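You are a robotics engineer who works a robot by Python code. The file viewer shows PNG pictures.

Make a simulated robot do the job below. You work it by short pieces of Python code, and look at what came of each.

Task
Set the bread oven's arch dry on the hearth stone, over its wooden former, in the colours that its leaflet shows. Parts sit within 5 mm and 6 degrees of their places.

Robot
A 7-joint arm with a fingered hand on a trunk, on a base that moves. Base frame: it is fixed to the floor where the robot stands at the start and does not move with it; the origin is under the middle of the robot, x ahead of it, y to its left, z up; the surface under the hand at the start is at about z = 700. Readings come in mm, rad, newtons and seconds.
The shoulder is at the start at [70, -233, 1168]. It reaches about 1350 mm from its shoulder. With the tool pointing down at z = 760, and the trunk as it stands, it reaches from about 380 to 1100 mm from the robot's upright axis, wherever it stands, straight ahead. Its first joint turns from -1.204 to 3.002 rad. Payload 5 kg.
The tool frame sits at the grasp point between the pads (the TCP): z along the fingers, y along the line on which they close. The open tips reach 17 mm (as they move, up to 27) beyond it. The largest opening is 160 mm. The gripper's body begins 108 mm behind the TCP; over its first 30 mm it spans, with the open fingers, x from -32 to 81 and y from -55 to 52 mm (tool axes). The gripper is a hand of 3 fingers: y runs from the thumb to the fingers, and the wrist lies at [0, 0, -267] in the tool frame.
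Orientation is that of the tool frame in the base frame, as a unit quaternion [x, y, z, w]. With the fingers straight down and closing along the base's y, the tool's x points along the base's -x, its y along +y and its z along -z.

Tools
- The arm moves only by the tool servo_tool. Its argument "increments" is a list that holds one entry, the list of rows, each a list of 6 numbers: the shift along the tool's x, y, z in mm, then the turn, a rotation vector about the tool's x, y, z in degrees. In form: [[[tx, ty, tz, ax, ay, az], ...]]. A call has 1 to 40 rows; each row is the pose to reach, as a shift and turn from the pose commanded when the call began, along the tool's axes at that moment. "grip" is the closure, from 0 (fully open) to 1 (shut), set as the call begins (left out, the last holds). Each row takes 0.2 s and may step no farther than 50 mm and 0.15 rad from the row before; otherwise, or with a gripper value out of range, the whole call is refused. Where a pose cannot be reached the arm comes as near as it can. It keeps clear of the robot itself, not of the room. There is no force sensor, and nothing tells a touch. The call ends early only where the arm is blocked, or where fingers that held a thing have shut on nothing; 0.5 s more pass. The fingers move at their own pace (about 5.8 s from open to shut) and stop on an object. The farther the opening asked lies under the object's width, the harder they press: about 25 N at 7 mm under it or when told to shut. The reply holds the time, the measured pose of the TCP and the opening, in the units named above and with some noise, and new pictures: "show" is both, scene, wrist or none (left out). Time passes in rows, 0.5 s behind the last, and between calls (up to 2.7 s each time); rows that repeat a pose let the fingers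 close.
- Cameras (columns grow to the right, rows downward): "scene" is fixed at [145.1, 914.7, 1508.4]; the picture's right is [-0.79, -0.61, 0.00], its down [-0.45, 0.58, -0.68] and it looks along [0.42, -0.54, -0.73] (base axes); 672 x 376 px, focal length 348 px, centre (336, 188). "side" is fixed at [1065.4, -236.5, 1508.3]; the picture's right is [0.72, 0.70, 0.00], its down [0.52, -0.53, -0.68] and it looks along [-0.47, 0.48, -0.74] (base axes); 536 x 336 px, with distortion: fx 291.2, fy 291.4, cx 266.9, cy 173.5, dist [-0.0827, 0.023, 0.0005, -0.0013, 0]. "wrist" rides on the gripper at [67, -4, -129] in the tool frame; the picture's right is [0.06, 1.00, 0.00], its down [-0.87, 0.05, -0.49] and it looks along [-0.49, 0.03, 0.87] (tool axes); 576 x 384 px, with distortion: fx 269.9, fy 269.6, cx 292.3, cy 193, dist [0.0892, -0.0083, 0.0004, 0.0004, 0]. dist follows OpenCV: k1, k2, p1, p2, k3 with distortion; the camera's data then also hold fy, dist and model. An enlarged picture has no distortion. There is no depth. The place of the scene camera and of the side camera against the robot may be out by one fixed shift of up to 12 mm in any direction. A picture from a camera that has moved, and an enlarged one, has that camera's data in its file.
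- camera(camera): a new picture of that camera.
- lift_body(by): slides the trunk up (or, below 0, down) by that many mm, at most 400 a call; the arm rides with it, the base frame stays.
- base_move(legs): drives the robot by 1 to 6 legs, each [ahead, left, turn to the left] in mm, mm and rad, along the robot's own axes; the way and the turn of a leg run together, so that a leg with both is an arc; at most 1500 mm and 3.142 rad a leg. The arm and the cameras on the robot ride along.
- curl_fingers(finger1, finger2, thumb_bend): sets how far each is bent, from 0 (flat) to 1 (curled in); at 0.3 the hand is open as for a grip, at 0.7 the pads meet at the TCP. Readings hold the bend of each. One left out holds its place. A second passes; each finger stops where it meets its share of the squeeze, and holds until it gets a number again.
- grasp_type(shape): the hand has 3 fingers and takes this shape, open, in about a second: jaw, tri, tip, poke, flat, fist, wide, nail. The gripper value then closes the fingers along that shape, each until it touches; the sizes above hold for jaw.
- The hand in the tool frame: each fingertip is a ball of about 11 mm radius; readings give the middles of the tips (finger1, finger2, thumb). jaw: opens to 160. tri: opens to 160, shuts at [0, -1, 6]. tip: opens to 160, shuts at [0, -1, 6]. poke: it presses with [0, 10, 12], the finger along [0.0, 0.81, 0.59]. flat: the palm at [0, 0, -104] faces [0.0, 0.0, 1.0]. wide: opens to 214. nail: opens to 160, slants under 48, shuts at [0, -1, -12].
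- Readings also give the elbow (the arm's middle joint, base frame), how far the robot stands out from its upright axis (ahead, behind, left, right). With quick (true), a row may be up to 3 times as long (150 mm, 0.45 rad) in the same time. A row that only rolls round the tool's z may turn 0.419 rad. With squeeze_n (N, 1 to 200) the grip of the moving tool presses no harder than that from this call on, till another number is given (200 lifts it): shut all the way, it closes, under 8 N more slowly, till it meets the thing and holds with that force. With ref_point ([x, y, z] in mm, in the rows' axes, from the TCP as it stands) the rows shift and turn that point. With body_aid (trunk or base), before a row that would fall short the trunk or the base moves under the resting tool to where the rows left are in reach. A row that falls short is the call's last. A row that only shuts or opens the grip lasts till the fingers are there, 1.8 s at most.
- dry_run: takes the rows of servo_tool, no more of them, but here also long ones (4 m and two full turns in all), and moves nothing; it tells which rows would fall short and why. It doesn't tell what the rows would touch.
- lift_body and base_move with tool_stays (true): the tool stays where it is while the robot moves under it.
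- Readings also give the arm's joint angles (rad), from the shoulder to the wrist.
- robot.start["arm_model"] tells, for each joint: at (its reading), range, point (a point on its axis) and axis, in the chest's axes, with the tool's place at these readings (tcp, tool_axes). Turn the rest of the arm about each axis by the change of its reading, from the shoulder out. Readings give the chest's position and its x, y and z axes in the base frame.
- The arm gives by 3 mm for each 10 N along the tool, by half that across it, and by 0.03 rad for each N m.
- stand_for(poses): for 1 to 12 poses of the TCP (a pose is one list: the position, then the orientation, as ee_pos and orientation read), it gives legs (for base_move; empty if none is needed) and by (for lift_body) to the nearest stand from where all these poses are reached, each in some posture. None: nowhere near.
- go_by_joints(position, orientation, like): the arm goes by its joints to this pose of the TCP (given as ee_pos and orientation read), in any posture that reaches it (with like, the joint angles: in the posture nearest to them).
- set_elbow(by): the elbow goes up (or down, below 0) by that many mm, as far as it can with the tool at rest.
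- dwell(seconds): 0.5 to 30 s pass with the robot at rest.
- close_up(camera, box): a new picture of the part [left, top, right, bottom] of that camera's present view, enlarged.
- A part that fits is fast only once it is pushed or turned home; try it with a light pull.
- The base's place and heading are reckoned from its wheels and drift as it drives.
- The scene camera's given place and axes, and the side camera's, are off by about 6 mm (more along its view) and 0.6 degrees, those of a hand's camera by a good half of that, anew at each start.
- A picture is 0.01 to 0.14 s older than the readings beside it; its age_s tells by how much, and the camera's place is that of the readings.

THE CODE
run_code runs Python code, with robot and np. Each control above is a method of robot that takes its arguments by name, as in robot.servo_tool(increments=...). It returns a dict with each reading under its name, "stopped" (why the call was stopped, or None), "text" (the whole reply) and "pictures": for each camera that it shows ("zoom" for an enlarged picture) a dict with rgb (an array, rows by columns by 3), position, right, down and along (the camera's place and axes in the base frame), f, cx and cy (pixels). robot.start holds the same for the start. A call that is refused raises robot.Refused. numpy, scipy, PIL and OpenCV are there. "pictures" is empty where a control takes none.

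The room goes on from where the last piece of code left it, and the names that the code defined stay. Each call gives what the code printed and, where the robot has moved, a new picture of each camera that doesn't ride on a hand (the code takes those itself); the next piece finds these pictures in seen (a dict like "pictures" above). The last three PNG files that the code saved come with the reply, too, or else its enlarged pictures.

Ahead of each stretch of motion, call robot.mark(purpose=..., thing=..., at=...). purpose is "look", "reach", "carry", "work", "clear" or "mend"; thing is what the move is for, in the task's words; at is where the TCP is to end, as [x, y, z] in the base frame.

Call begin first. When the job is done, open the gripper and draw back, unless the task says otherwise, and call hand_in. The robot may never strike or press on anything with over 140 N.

Request:
begin()

```text
The code runs in /workdir/runs/start0.
t: 0.0
ee_pos: [485.4, 329.8, 979.5]
orientation: [0.0, 1.0, 0.0, -0.002]
gripper_width: 159.9
shape: jaw
bend: [0.3, 0.3, 0.3]
fingertips: [[15.4, 89.7, 7.2], [-14.3, 89.9, 6.7], [0.7, -92.0, 5.1]]
joint angles: [1.948, -0.192, -1.531, 1.772, -1.461, 0.353, 1.99]
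elbow: [572.6, -91.7, 1369.6]
trunk travel left (down, up): [-558.0, 382.0]
robot x, y, heading: [0.9, -2.1, 0.002]
stands out: [675.0, 280.0, 432.0, 314.0]
chest position: [4.6, -0.1, 1166.9]
chest axes: [[1.0, 0.0, -0.0041], [0.0, 1.0, 0.0001], [0.0041, -0.0001, 1.0]]
at 0 s; pictures: scene, side
```

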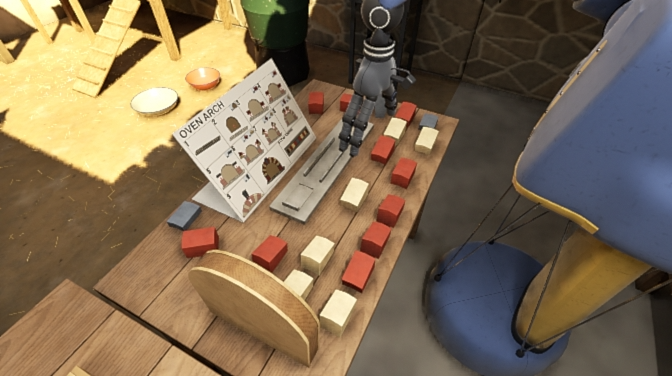

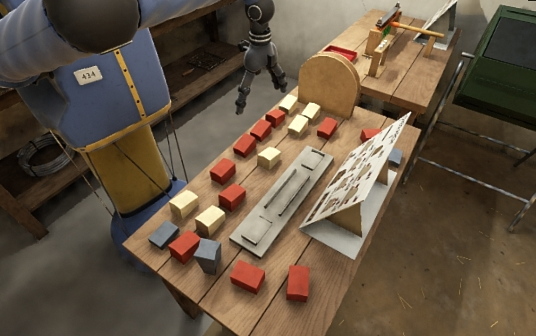

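```python
r=robot.close_up(camera="scene", box=[165,50,325,230])
print(r['text'])
z=r['pictures']['zoom']; print(z['rgb'].shape, {k:v for k,v in z.items() if k!='rgb'})
print(robot.start.keys())
print(robot.start['arm_model'])
```

```text
2.09 times; it has an f, cx and cy of its own
(376, 672, 3) {'position': array([ 145.1,  914.7, 1508.4]), 'right': array([-0.7905, -0.6125,  0.    ]), 'down': array([-0.4493,  0.5798, -0.6797]), 'along': array([ 0.4163, -0.5372, -0.7335]), 'f': 727.3, 'cx': 526.1, 'cy': 288.3, 'age_s': 0.089}
dict_keys(['stopped', 'text', 't', 'ee_pos', 'orientation', 'gripper_width', 'shape', 'bend', 'fingertips', 'joint angles', 'elbow', 'trunk travel left (down, up)', 'robot x, y, heading', 'stands out', 'chest position', 'chest axes', 'pictures', 'arm_model'])
{'at': [1.94726, -0.19164, -1.53083, 1.77116, -1.46119, 0.35203, 1.9895], 'range': [[-1.15192, 2.96706], [-0.40143, 2.56563], [-2.56563, 2.56563], [0.03491, 2.51327], [-1.46608, 1.46608], [-2.00713, 2.00713], [-3.00197, 3.00197]], 'point': [[65.2, -145.1, 0.8], [65.2, -233.1, 0.8], [218.7, -201.0, 62.3], [569.8, -89.1, 204.4], [445.5, 317.0, 172.8], [475.8, 330.1, 84.6], [476.2, 330.1, 29.6]], 'axis': [[0.0, -1.0, 0.0001], [0.3716, -0.0001, -0.9284], [0.9114, 0.1905, 0.3647], [-0.3642, -0.0391, 0.9305], [0.8551, 0.3818, 0.3507], [-0.4066, 0.9136, -0.0032], [0.0071, -0.0004, -1.0]], 'slides': [False, False, False, False, False, False, False], 'tcp': [477.7, 330.0, -182.1], 'tool_axes': [[-1.0, 0.0, -0.0071], [0.0, 1.0, -0.0004], [0.0071, -0.0004, -1.0]]}
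at 0 s; pictures: 002_zoom.png
```

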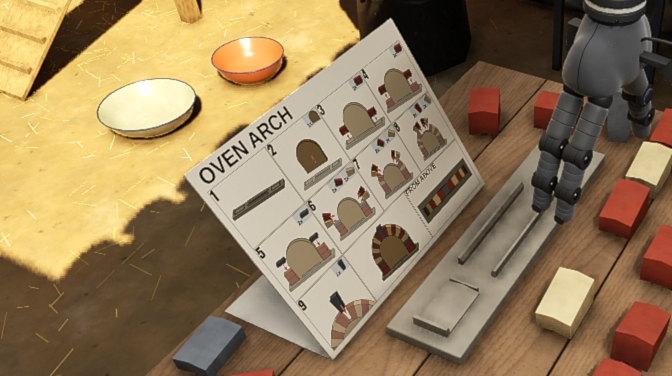

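```python
from PIL import Image
import cv2
def zoom(cam, box):
    return robot.close_up(camera=cam, box=[float(b) for b in box])['pictures']['zoom']
def save(a,name): Image.fromarray(np.asarray(a).astype(np.uint8)).save(name)
def mosaic(cam, x0,y0,x1,y1, S=6):
    W,H=(672,376) if cam=='scene' else ((536,336) if cam=='side' else (576,384))
    base=robot.camera(camera=cam)['pictures'][cam]
    f0=base['f']; cx0=base['cx']; cy0=base['cy']
    tw,th=W/S,H/S
    out=np.zeros((int((y1-y0)*S),int((x1-x0)*S),3),np.float32); wt=np.zeros(out.shape[:2],np.float32)
    nx=int(np.ceil((x1-x0)/(tw*0.85))); ny=int(np.ceil((y1-y0)/(th*0.85)))
    F=f0*S; CX=(cx0-x0)*S; CY=(cy0-y0)*S
    for yy in np.linspace(y0,max(y0,y1-th),ny):
        for xx in np.linspace(x0,max(x0,x1-tw),nx):
            xx=min(xx,W-tw); yy=min(yy,H-th)
            z=zoom(cam,[xx,yy,xx+tw,yy+th])
            s=F/z['f']
            M=np.array([[s,0,CX-s*z['cx']],[0,s,CY-s*z['cy']]])
            im=z['rgb'].astype(np.float32)
            m=np.ones(im.shape[:2],np.float32); m[:2]=0;m[-2:]=0;m[:,:2]=0;m[:,-2:]=0
            w=cv2.warpAffine(m,M,(out.shape[1],out.shape[0]))
            out+=cv2.warpAffine(im,M,(out.shape[1],out.shape[0]),flags=cv2.INTER_CUBIC)*w[...,None]; wt+=w
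    out/=np.maximum(wt,1e-3)[...,None]
    d=dict(z); d.update(rgb=np.clip(out,0,255).astype(np.uint8),f=F,cx=CX,cy=CY)
    return d
L=mosaic('scene',165,50,325,230)
save(L['rgb'],'leaf.png')
print(L['rgb'].shape)
src=np.float32([[(184-0)/2.09,0],[0,0],[0,0],[0,0]])
```

```text
(1080, 960, 3)
at 0 s; pictures: leaf.png
```

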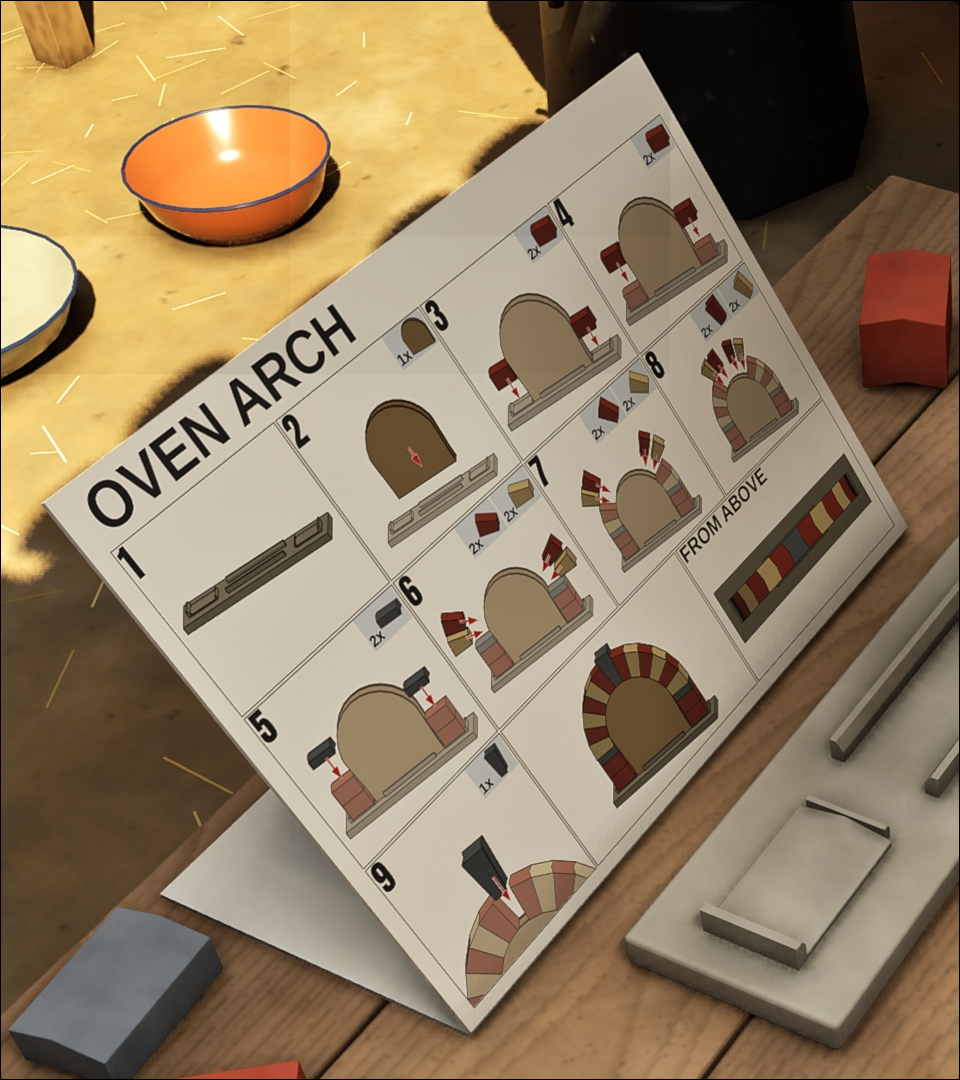

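```python
src=np.float32([[43,503],[638,53],[908,532],[471,1033]])
dst=np.float32([[0,0],[1800,0],[1800,1350],[0,1350]])
Hm=cv2.getPerspectiveTransform(src,dst)
R_=cv2.warpPerspective(L['rgb'],Hm,(1800,1350),flags=cv2.INTER_CUBIC)
save(R_,'leaf_rect.png')
SC=mosaic('scene',160,70,460,376)
SD=mosaic('side',130,40,420,320)
save(SC['rgb'],'SC.png'); save(SD['rgb'],'SD.png')
for d in (SC,SD): print({k:v for k,v in d.items() if k!='rgb'}, d['rgb'].shape)
```

```text
{'position': array([ 145.1,  914.7, 1508.4]), 'right': array([-0.7905, -0.6125,  0.    ]), 'down': array([-0.4493,  0.5798, -0.6797]), 'along': array([ 0.4163, -0.5372, -0.7335]), 'f': 2089.2, 'cx': 1056.0, 'cy': 708.0, 'age_s': 0.089} (1836, 1800, 3)
{'position': array([1065.4, -236.5, 1508.3]), 'right': array([0.7158, 0.6983, 0.    ]), 'down': array([ 0.515 , -0.528 , -0.6753]), 'along': array([-0.4715,  0.4834, -0.7375]), 'f': 1747.1999999999998, 'cx': 821.3999999999999, 'cy': 801.0, 'age_s': 0.113} (1680, 1740, 3)
at 0 s; pictures: leaf_rect.png, SC.png, SD.png
```

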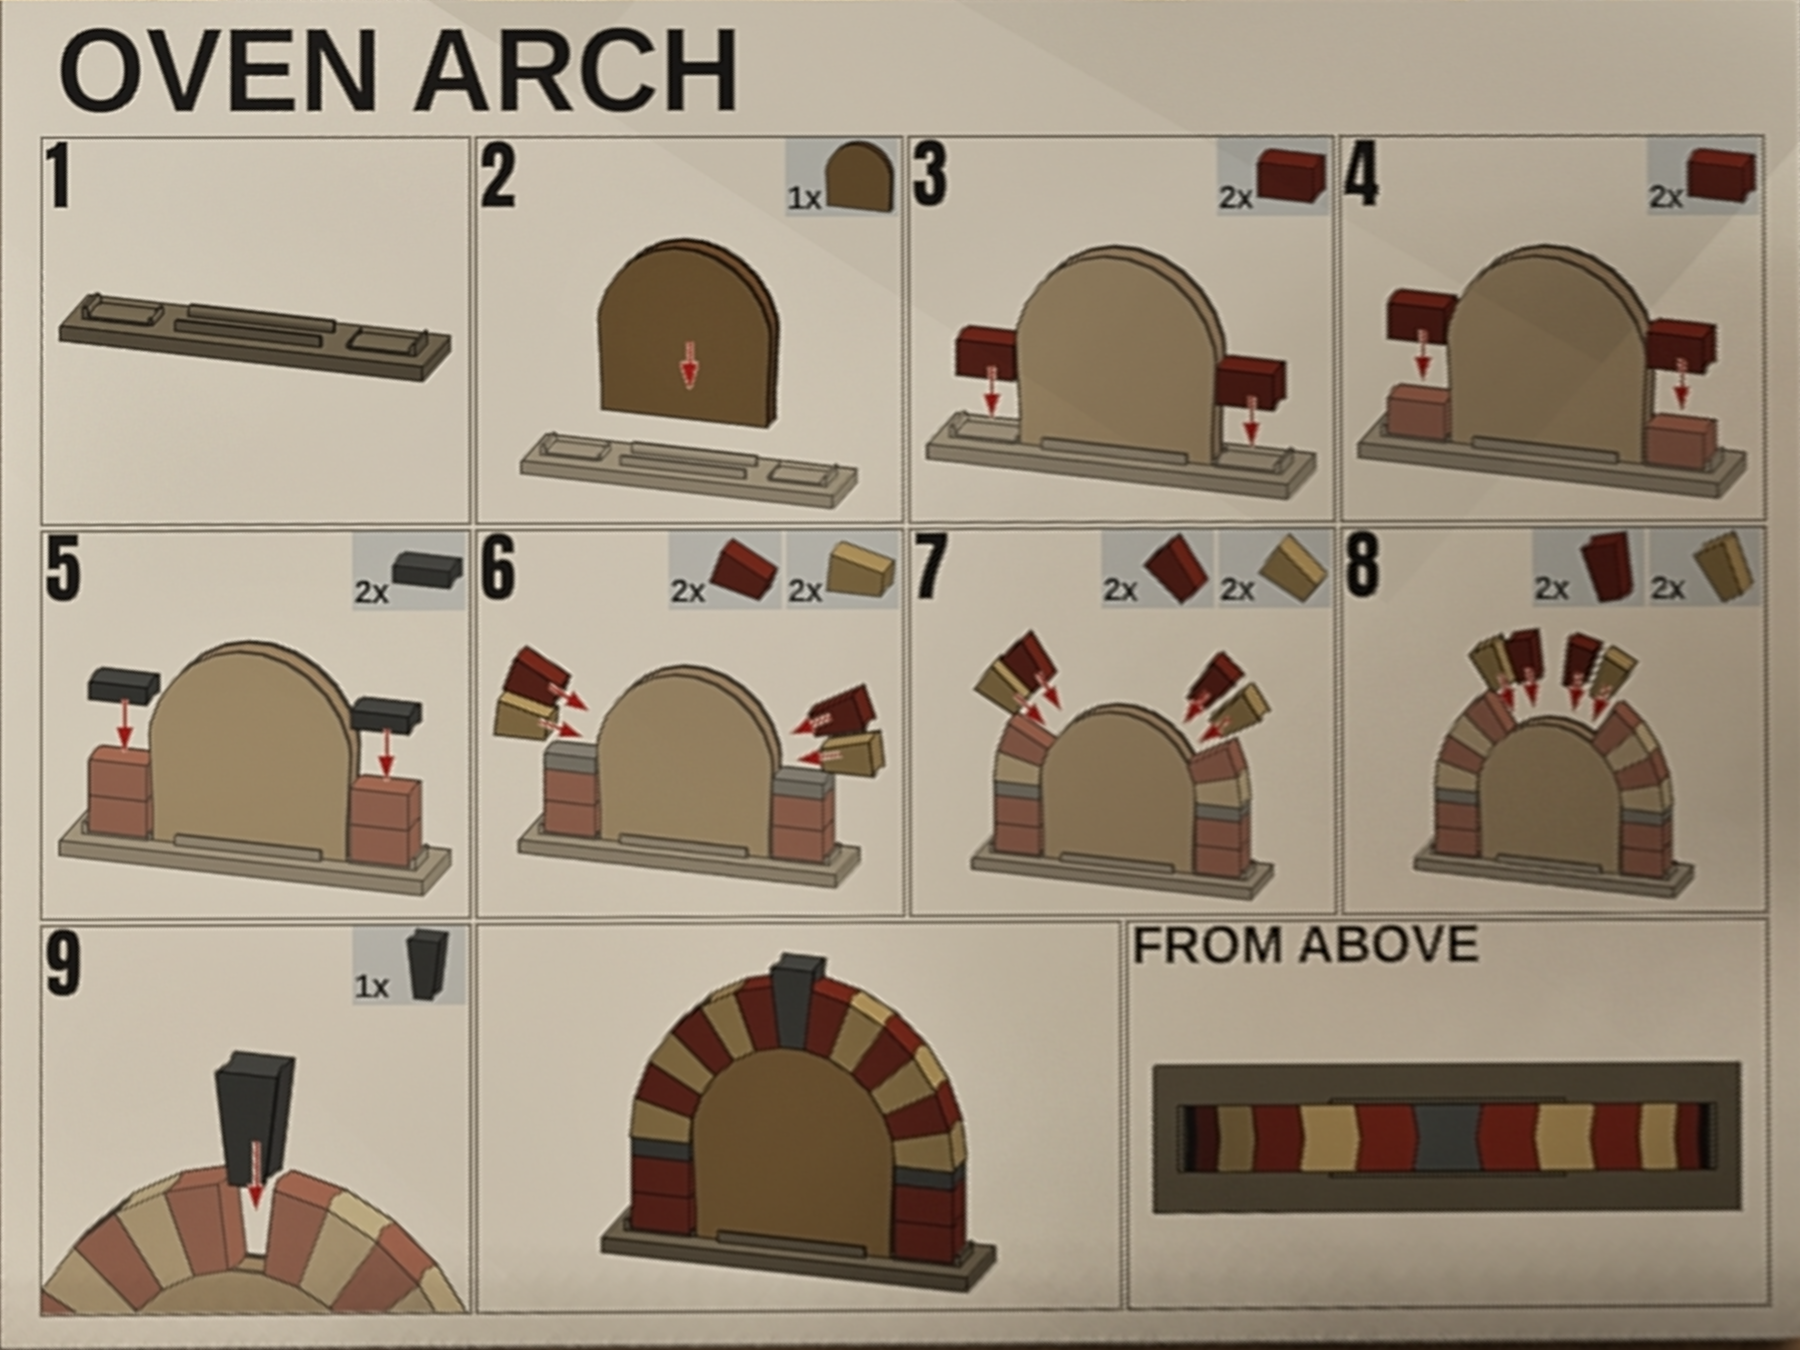

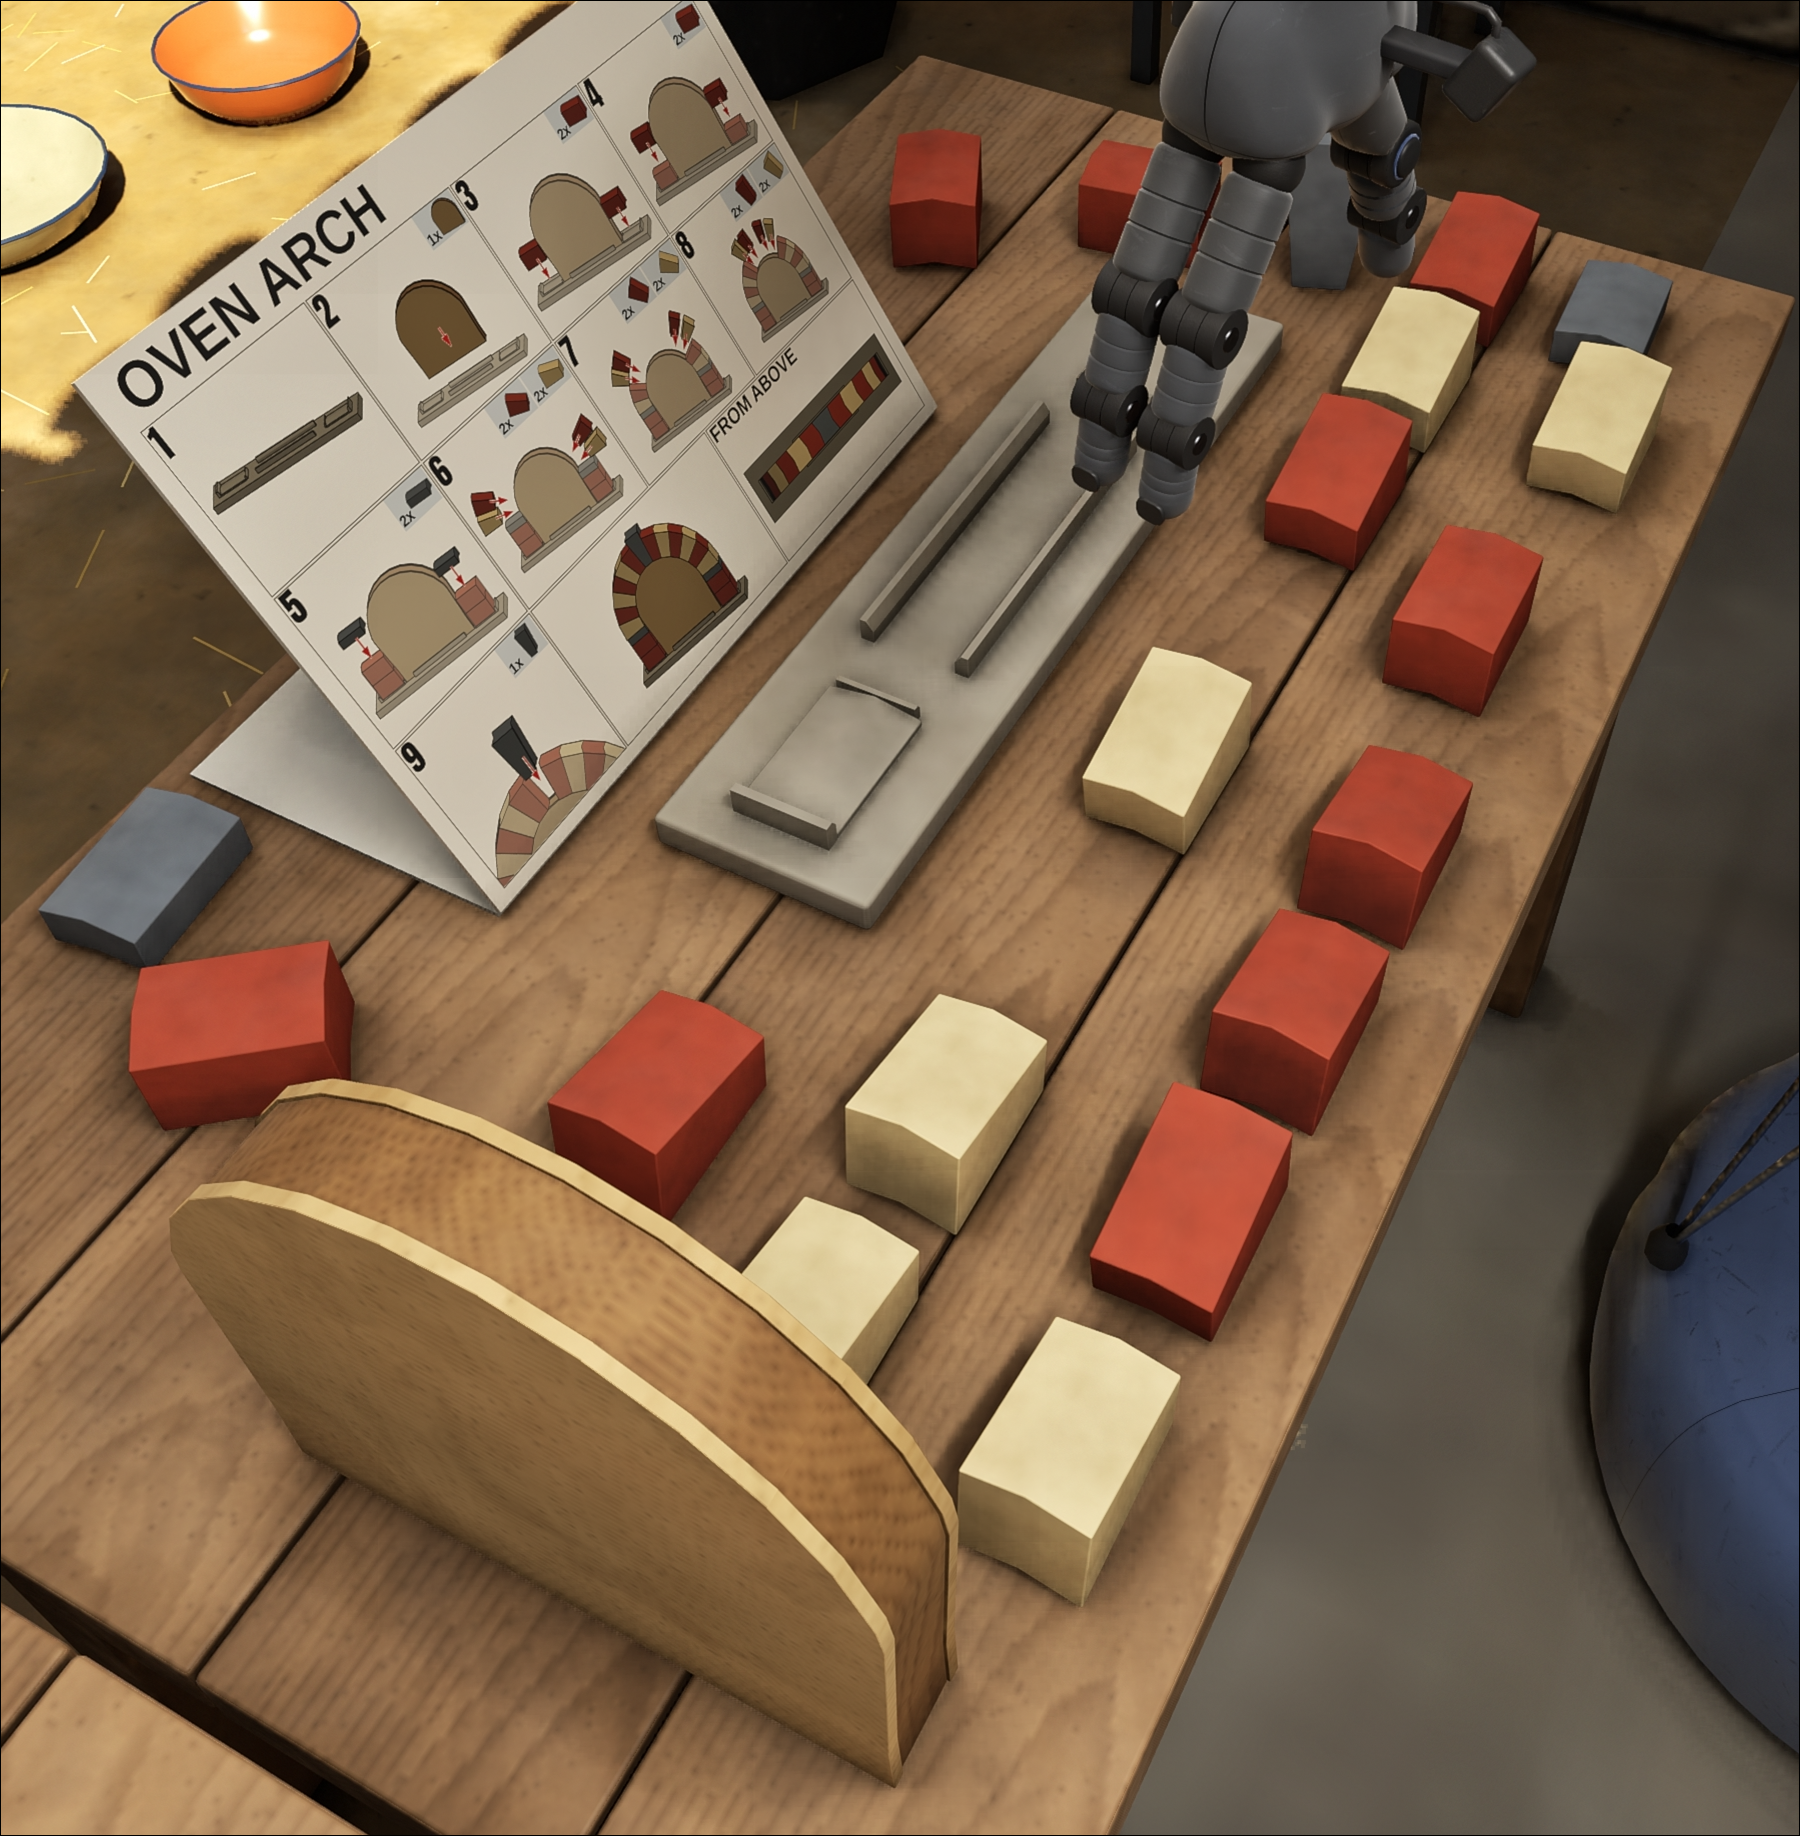

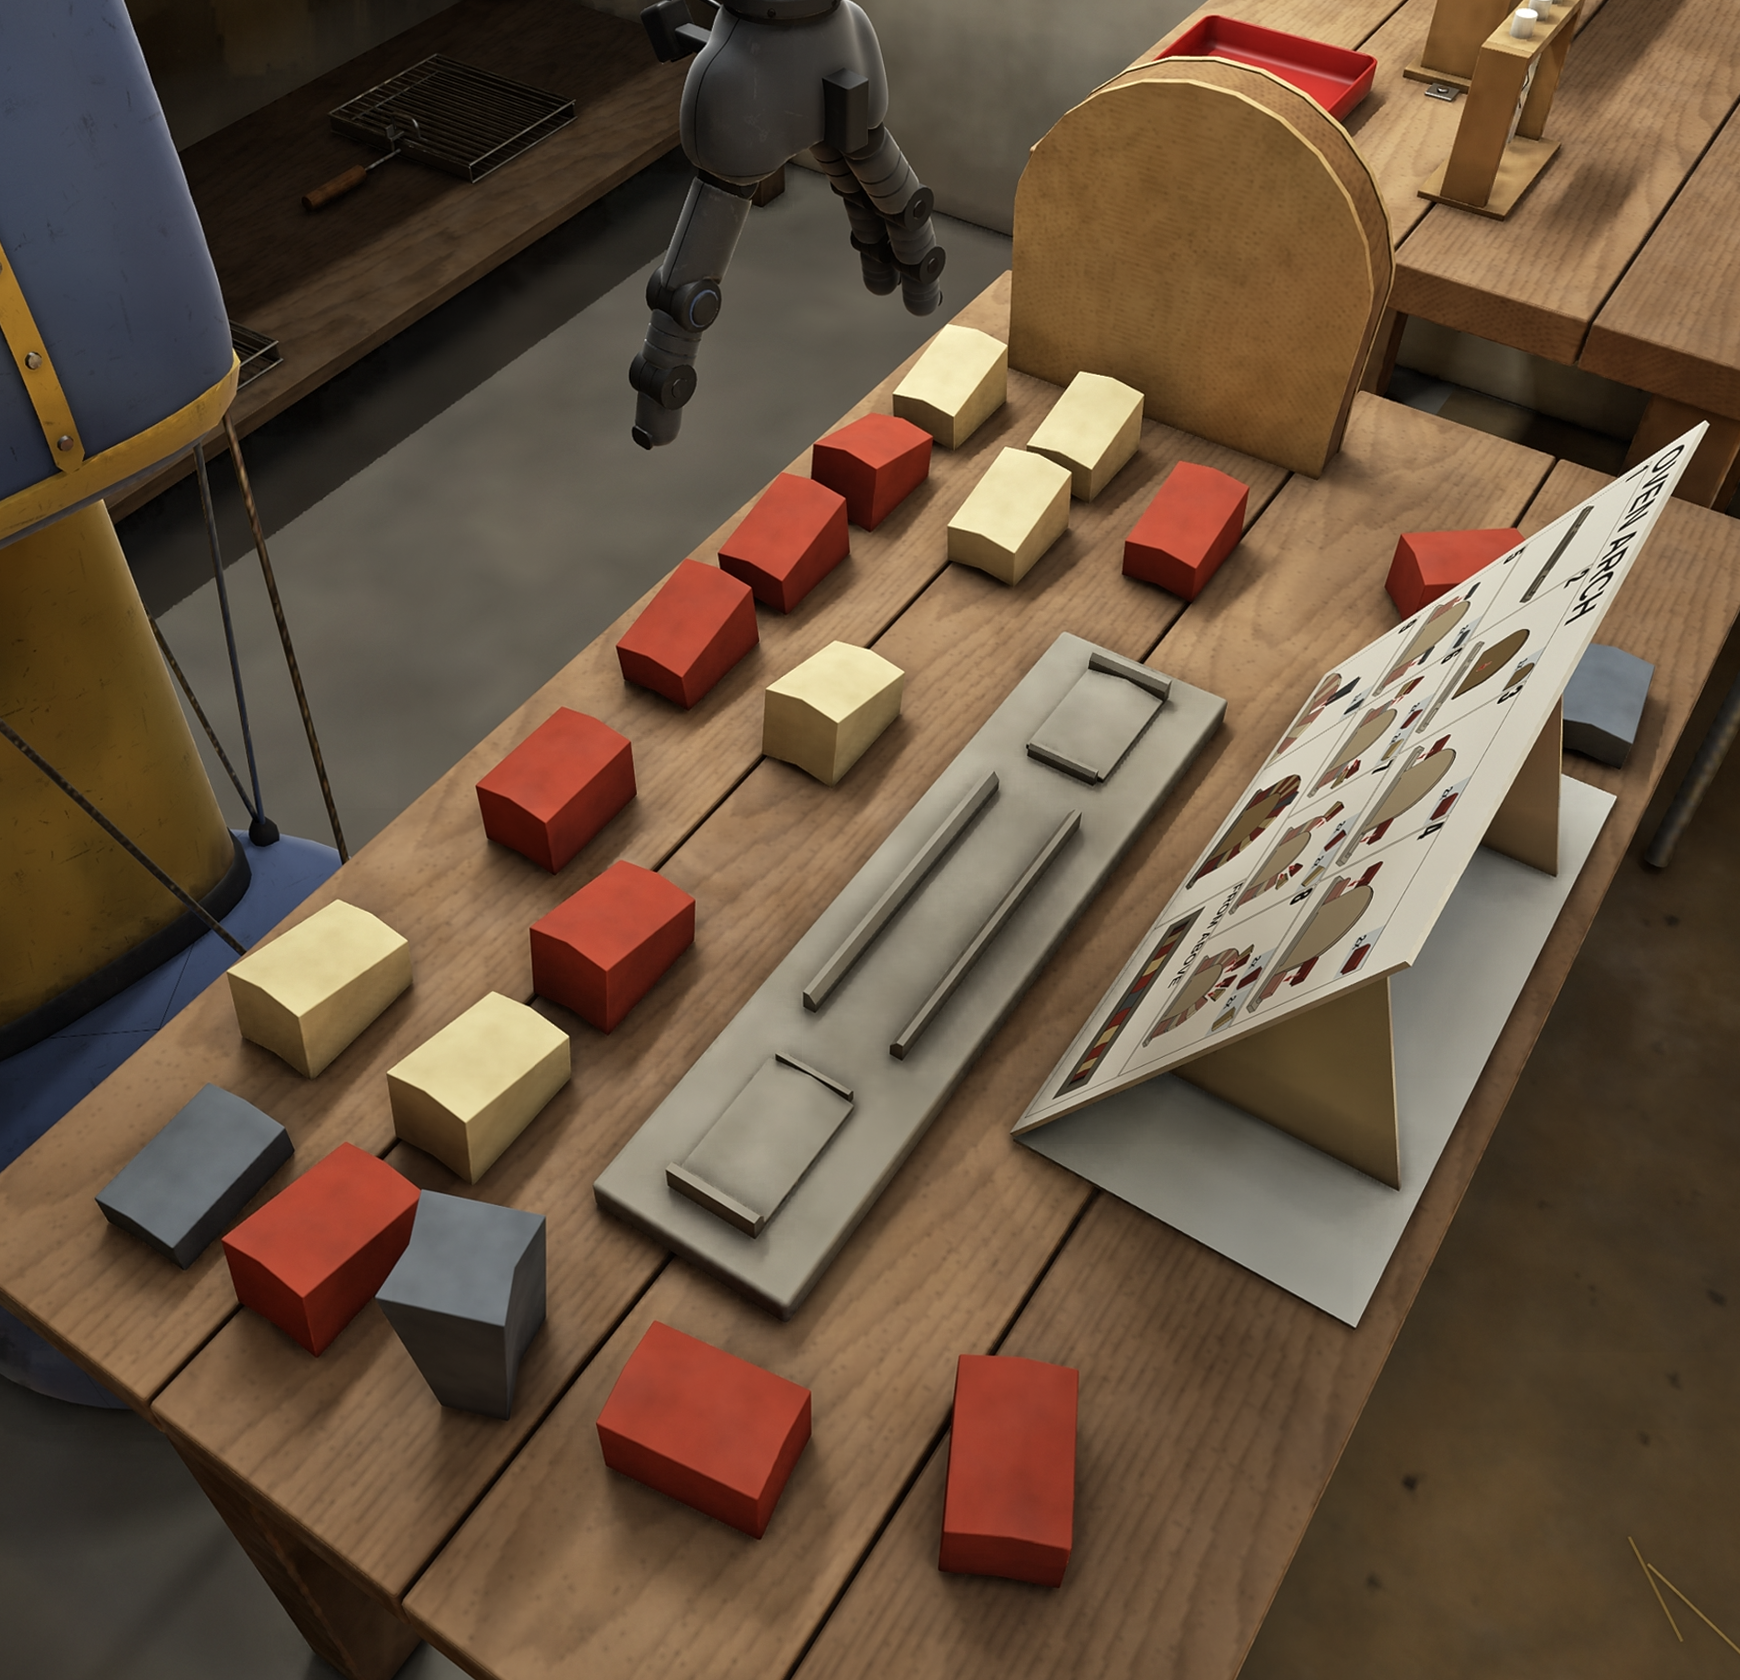

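```python
w=robot.camera(camera='wrist')['pictures']['wrist']
print({k:v for k,v in w.items() if k!='rgb'})
save(w['rgb'],'w.png')
W0=mosaic('wrist',0,0,576,384,S=3)
save(W0['rgb'],'W0.png')
print({k:v for k,v in W0.items() if k!='rgb'})
```

```text
{'position': array([ 418.4,  326. , 1110.6]), 'right': array([-6.36e-02,  9.98e-01, -8.00e-04]), 'down': array([0.869 , 0.0558, 0.4916]), 'along': array([ 0.4907,  0.0305, -0.8708]), 'f': 269.9, 'cx': 292.3, 'cy': 193.0, 'fy': 269.6, 'dist': array([ 0.0892, -0.0083,  0.0004,  0.0004,  0.    ]), 'model': 'radial', 'age_s': 0.111}
{'position': array([ 418.4,  326. , 1110.6]), 'right': array([-6.36e-02,  9.98e-01, -8.00e-04]), 'down': array([0.869 , 0.0558, 0.4916]), 'along': array([ 0.4907,  0.0305, -0.8708]), 'f': 809.6999999999999, 'cx': 876.9000000000001, 'cy': 579.0, 'age_s': 0.111}
at 0 s; pictures: w.png, W0.png
```

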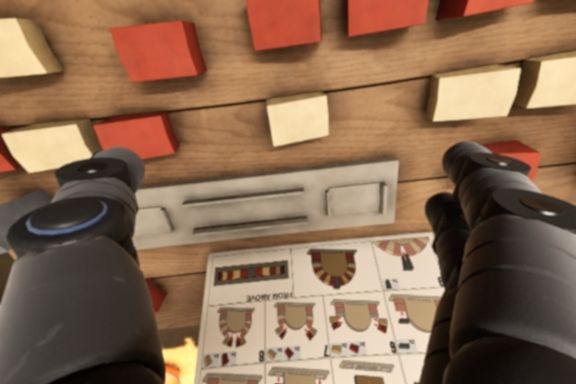

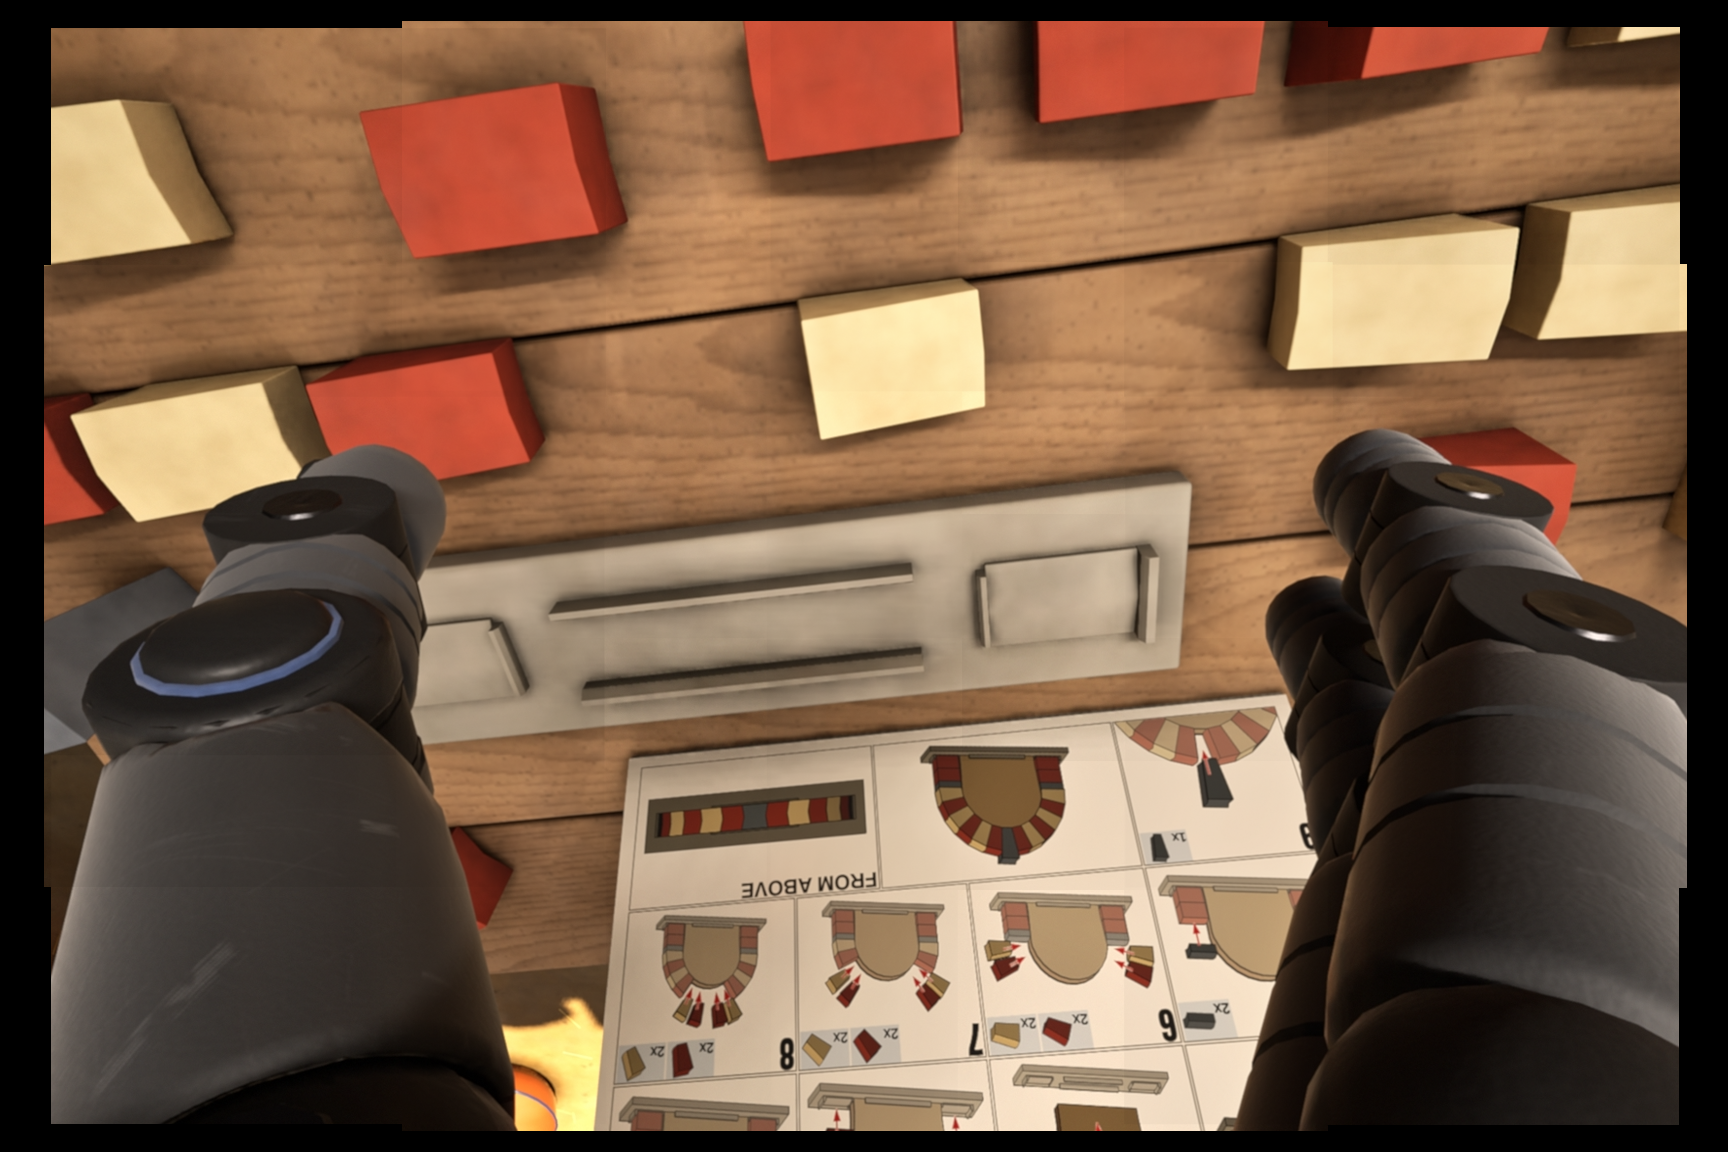

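```python
from scipy.spatial.transform import Rotation as Rot
from scipy.optimize import least_squares
np.set_printoptions(precision=2,suppress=True,linewidth=160)
def camR(d):
    M=np.array([d['right'],d['down'],d['along']]).T
    U,_,Vt=np.linalg.svd(M); return U@Vt
def mkcam(d,dx=np.zeros(6)):
    R=camR(d)
    return dict(R=R@Rot.from_rotvec(np.radians(dx[3:])).as_matrix(),p=np.array(d['position'])+R@dx[:3],f=d['f'],cx=d['cx'],cy=d['cy'],rgb=d['rgb'])
def proj(c,P):
    q=(np.atleast_2d(P)-c['p'])@c['R']
    return np.c_[c['f']*q[:,0]/q[:,2]+c['cx'],c['f']*q[:,1]/q[:,2]+c['cy']]
def ray(c,uv):
    v=c['R']@np.array([(uv[0]-c['cx'])/c['f'],(uv[1]-c['cy'])/c['f'],1]); return v/np.linalg.norm(v)
def tri(obs):
    A=np.zeros((3,3));b=np.zeros(3)
    for c,uv in obs:
        v=ray(c,uv);M=np.eye(3)-np.outer(v,v);A+=M;b+=M@c['p']
    return np.linalg.solve(A,b)
def onz(c,uv,z):
    v=ray(c,uv); return c['p']+v*(z-c['p'][2])/v[2]
# order near-y, far-y, far+y, near+y  : (SD, SC, W0)
pts={
'C4a':((766,690),(1251,683),(803,320)),'C4b':((838,722),(1153,647),(821,439)),'C4c':((904,672),(1083,777),(985,405)),'C4d':((835,641),(1185,817),(978,289)),
'R4a':((476,787),(1543,558),(360,113)),'R4b':((547,823),(1446,526),(414,258)),'R4c':((631,739),(1390,621),(597,233)),'R4d':((562,707),(1493,655),(559,83)),
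'C3a':((948,524),(1047,1041),(1301,258)),'C3b':((1015,553),(940,994),(1288,369)),'C3c':((1071,474),(846,1105),(1489,358)),'C3d':((1005,447),(959,1159),(1518,228)),
'C6a':((388,1074),(1479,311),(72,415)),'C6b':((466,1122),(1394,287),(137,521)),'C6c':((569,1036),(1342,386),None),'C6d':((492,992),(1425,414),(262,385)),
'C5a':((227,972),(1671,367),None),'C5b':((299,1017),(1581,342),None),'C5c':((407,940),(1531,448),None),'C5d':((337,899),(1625,476),None),
'C1a':((893,394),(1180,1376),None),'C1b':((954,418),(1057,1317),None),'C1c':((1006,345),(960,1469),None),'C1d':((946,323),(1092,1537),None),
'R9a':((1125,541),(764,1038),None),'R9b':((1194,569),(662,990),None),'R9c':((1248,486),(549,1103),None),'R9d':((1181,461),(657,1154),None),
'Hc':((1226,700),(656,821),(1179,667)),'Hd':((1063,632),(868,908),(1191,483)),'Ha':((595,1186),(1282,324),None),
'La':((1012,1133),(937,409),(629,757)),'Lt':((1704,421),(74,383),None),
'rail1+':((993,771),(962,660),(912,575)),'rail2+':((1076,811),(866,623),(922,660)),
'R8c':((1078,1370),(891,205),None),'R8d':((960,1355),(980,208),None),'R8a':((944,1533),(981,134),None),'R8b':((1072,1549),(900,131),None),
}
views=[SD,SC,W0]
names=list(pts)
cams=[mkcam(v) for v in views]
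P0=np.array([tri([(c,u) for c,u in zip(cams,pts[n]) if u]) for n in names])
def res(x):
    cs=[mkcam(v,x[6*i:6*i+6]) for i,v in enumerate(views)]
    P=x[18:].reshape(-1,3); r=[]
    for j,n in enumerate(names):
        for c,u in zip(cs,pts[n]):
            if u: r+=list((proj(c,P[j])[0]-u)/1.5)
    r+=list(x[:18]/np.array([7,7,9,.4,.4,.4]*2+[2,2,3,.25,.25,.25]))
    return np.array(r)
s=least_squares(res,np.r_[np.zeros(18),P0.ravel()],loss='soft_l1')
print(s.x[:18].reshape(3,6), np.sqrt(np.mean(s.fun**2)))
PP=dict(zip(names,s.x[18:].reshape(-1,3)))
for n,p in zip(names,P0): print(n,p,PP[n])
camdx=s.x[:18].reshape(3,6)
```

```text
[[-2.61  2.33  1.67 -0.15  0.13 -0.22]
 [ 0.34 11.18  2.25 -0.08  0.22 -0.14]
 [-0.03  0.56 -0.88  0.04  0.06  0.  ]] 0.6204514812269104
C4a [497.67 297.69 761.51] [495.3  298.36 750.24]
C4b [549.65 307.47 762.05] [547.99 308.22 751.43]
C4c [535.22 383.08 742.84] [533.16 385.08 732.05]
C4d [483.06 373.21 742.98] [480.34 375.11 731.55]
R4a [431.08 125.25 755.86] [428.13 123.17 744.7 ]
R4b [483.18 135.49 756.52] [480.87 133.62 745.78]
R4c [468.45 213.84 757.78] [465.89 212.69 746.34]
R4d [416.29 203.54 756.97] [412.99 202.47 745.09]
C3a [458.93 511.4  743.53] [455.16 515.05 731.44]
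C3b [509.61 521.57 742.06] [506.78 525.26 731.9 ]
C3c [495.42 597.42 760.17] [492.06 602.03 751.52]
C3d [443.13 587.49 760.36] [439.51 592.13 750.4 ]
C6a [560.99 -33.11 760.03] [559.22 -35.6  750.69]
C6b [612.79 -23.11 760.51] [611.42 -25.27 751.6 ]
C6c [601.62  51.26 745.74] [596.53  51.65 732.01]
C6d [546.94  43.92 741.18] [545.22  41.8  731.43]
C5a [451.5  -56.43 764.82] [445.58 -57.37 751.31]
C5b [503.26 -46.29 764.56] [497.62 -47.03 750.96]
C5c [488.14  30.87 744.35] [482.32  30.86 730.75]
C5d [435.5   20.61 744.29] [429.49  20.35 730.78]
C1a [325.59 601.39 743.41] [319.32 605.   731.5 ]
C1b [378.2  611.03 742.89] [372.01 614.71 731.05]
C1c [363.   687.24 763.31] [357.14 691.48 751.83]
C1d [310.38 677.64 763.43] [304.28 681.72 751.87]
R9a [557.96 585.83 743.26] [552.68 589.87 731.33]
R9b [610.21 594.9  743.7 ] [605.33 599.17 731.78]
R9c [595.3  672.23 763.06] [590.15 676.67 751.52]
R9d [544.08 662.37 762.68] [538.15 666.33 751.13]
Hc [689.87 520.78 725.44] [688.33 523.8  716.48]
Hd [574.12 497.49 726.55] [572.02 500.75 716.67]
Ha [671.75   6.82 731.5 ] [667.24   6.86 717.29]
La [794.06 186.36 711.85] [793.49 186.51 703.02]
Lt [866.98 626.01 976.03] [862.93 631.07 965.71]
rail1+ [631.34 357.48 740.34] [630.2  358.89 730.61]
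rail2+ [687.37 367.66 739.23] [686.62 369.17 730.3 ]
R8c [912.48  88.71 760.76] [909.81  89.85 746.47]
R8d [868.68  56.52 759.73] [866.17  57.75 745.39]
R8a [917.54  -7.16 762.61] [914.97  -7.15 747.84]
R8b [960.01  24.57 764.06] [957.99  25.07 749.34]
at 0 s; pictures: none, as the robot has not moved
```

```python
def crop(d,x0,y0,x1,y1,s=3,grid=50):
    im=d['rgb'] if isinstance(d,dict) else d
    a=cv2.resize(im[y0:y1,x0:x1],None,fx=s,fy=s,interpolation=cv2.INTER_CUBIC).copy()
    if grid:
        for x in range((x0//grid+1)*grid,x1,grid):
            X=int((x-x0+.5)*s); cv2.line(a,(X,0),(X,10),(0,255,255),1); cv2.putText(a,str(x),(X-15,24),0,0.45,(0,255,255),1)
        for y in range((y0//grid+1)*grid,y1,grid):
            Y=int((y-y0+.5)*s); cv2.line(a,(0,Y),(10,Y),(0,255,255),1); cv2.putText(a,str(y),(12,Y+4),0,0.45,(0,255,255),1)
    return a
save(crop(SD,580,930,980,1330,4),'a.png')
save(crop(SC,640,580,1040,940,4),'b.png')
save(crop(SD,80,1060,580,1440,3),'c.png')
```

```text
at 0 s; pictures: a.png, b.png, c.png
```

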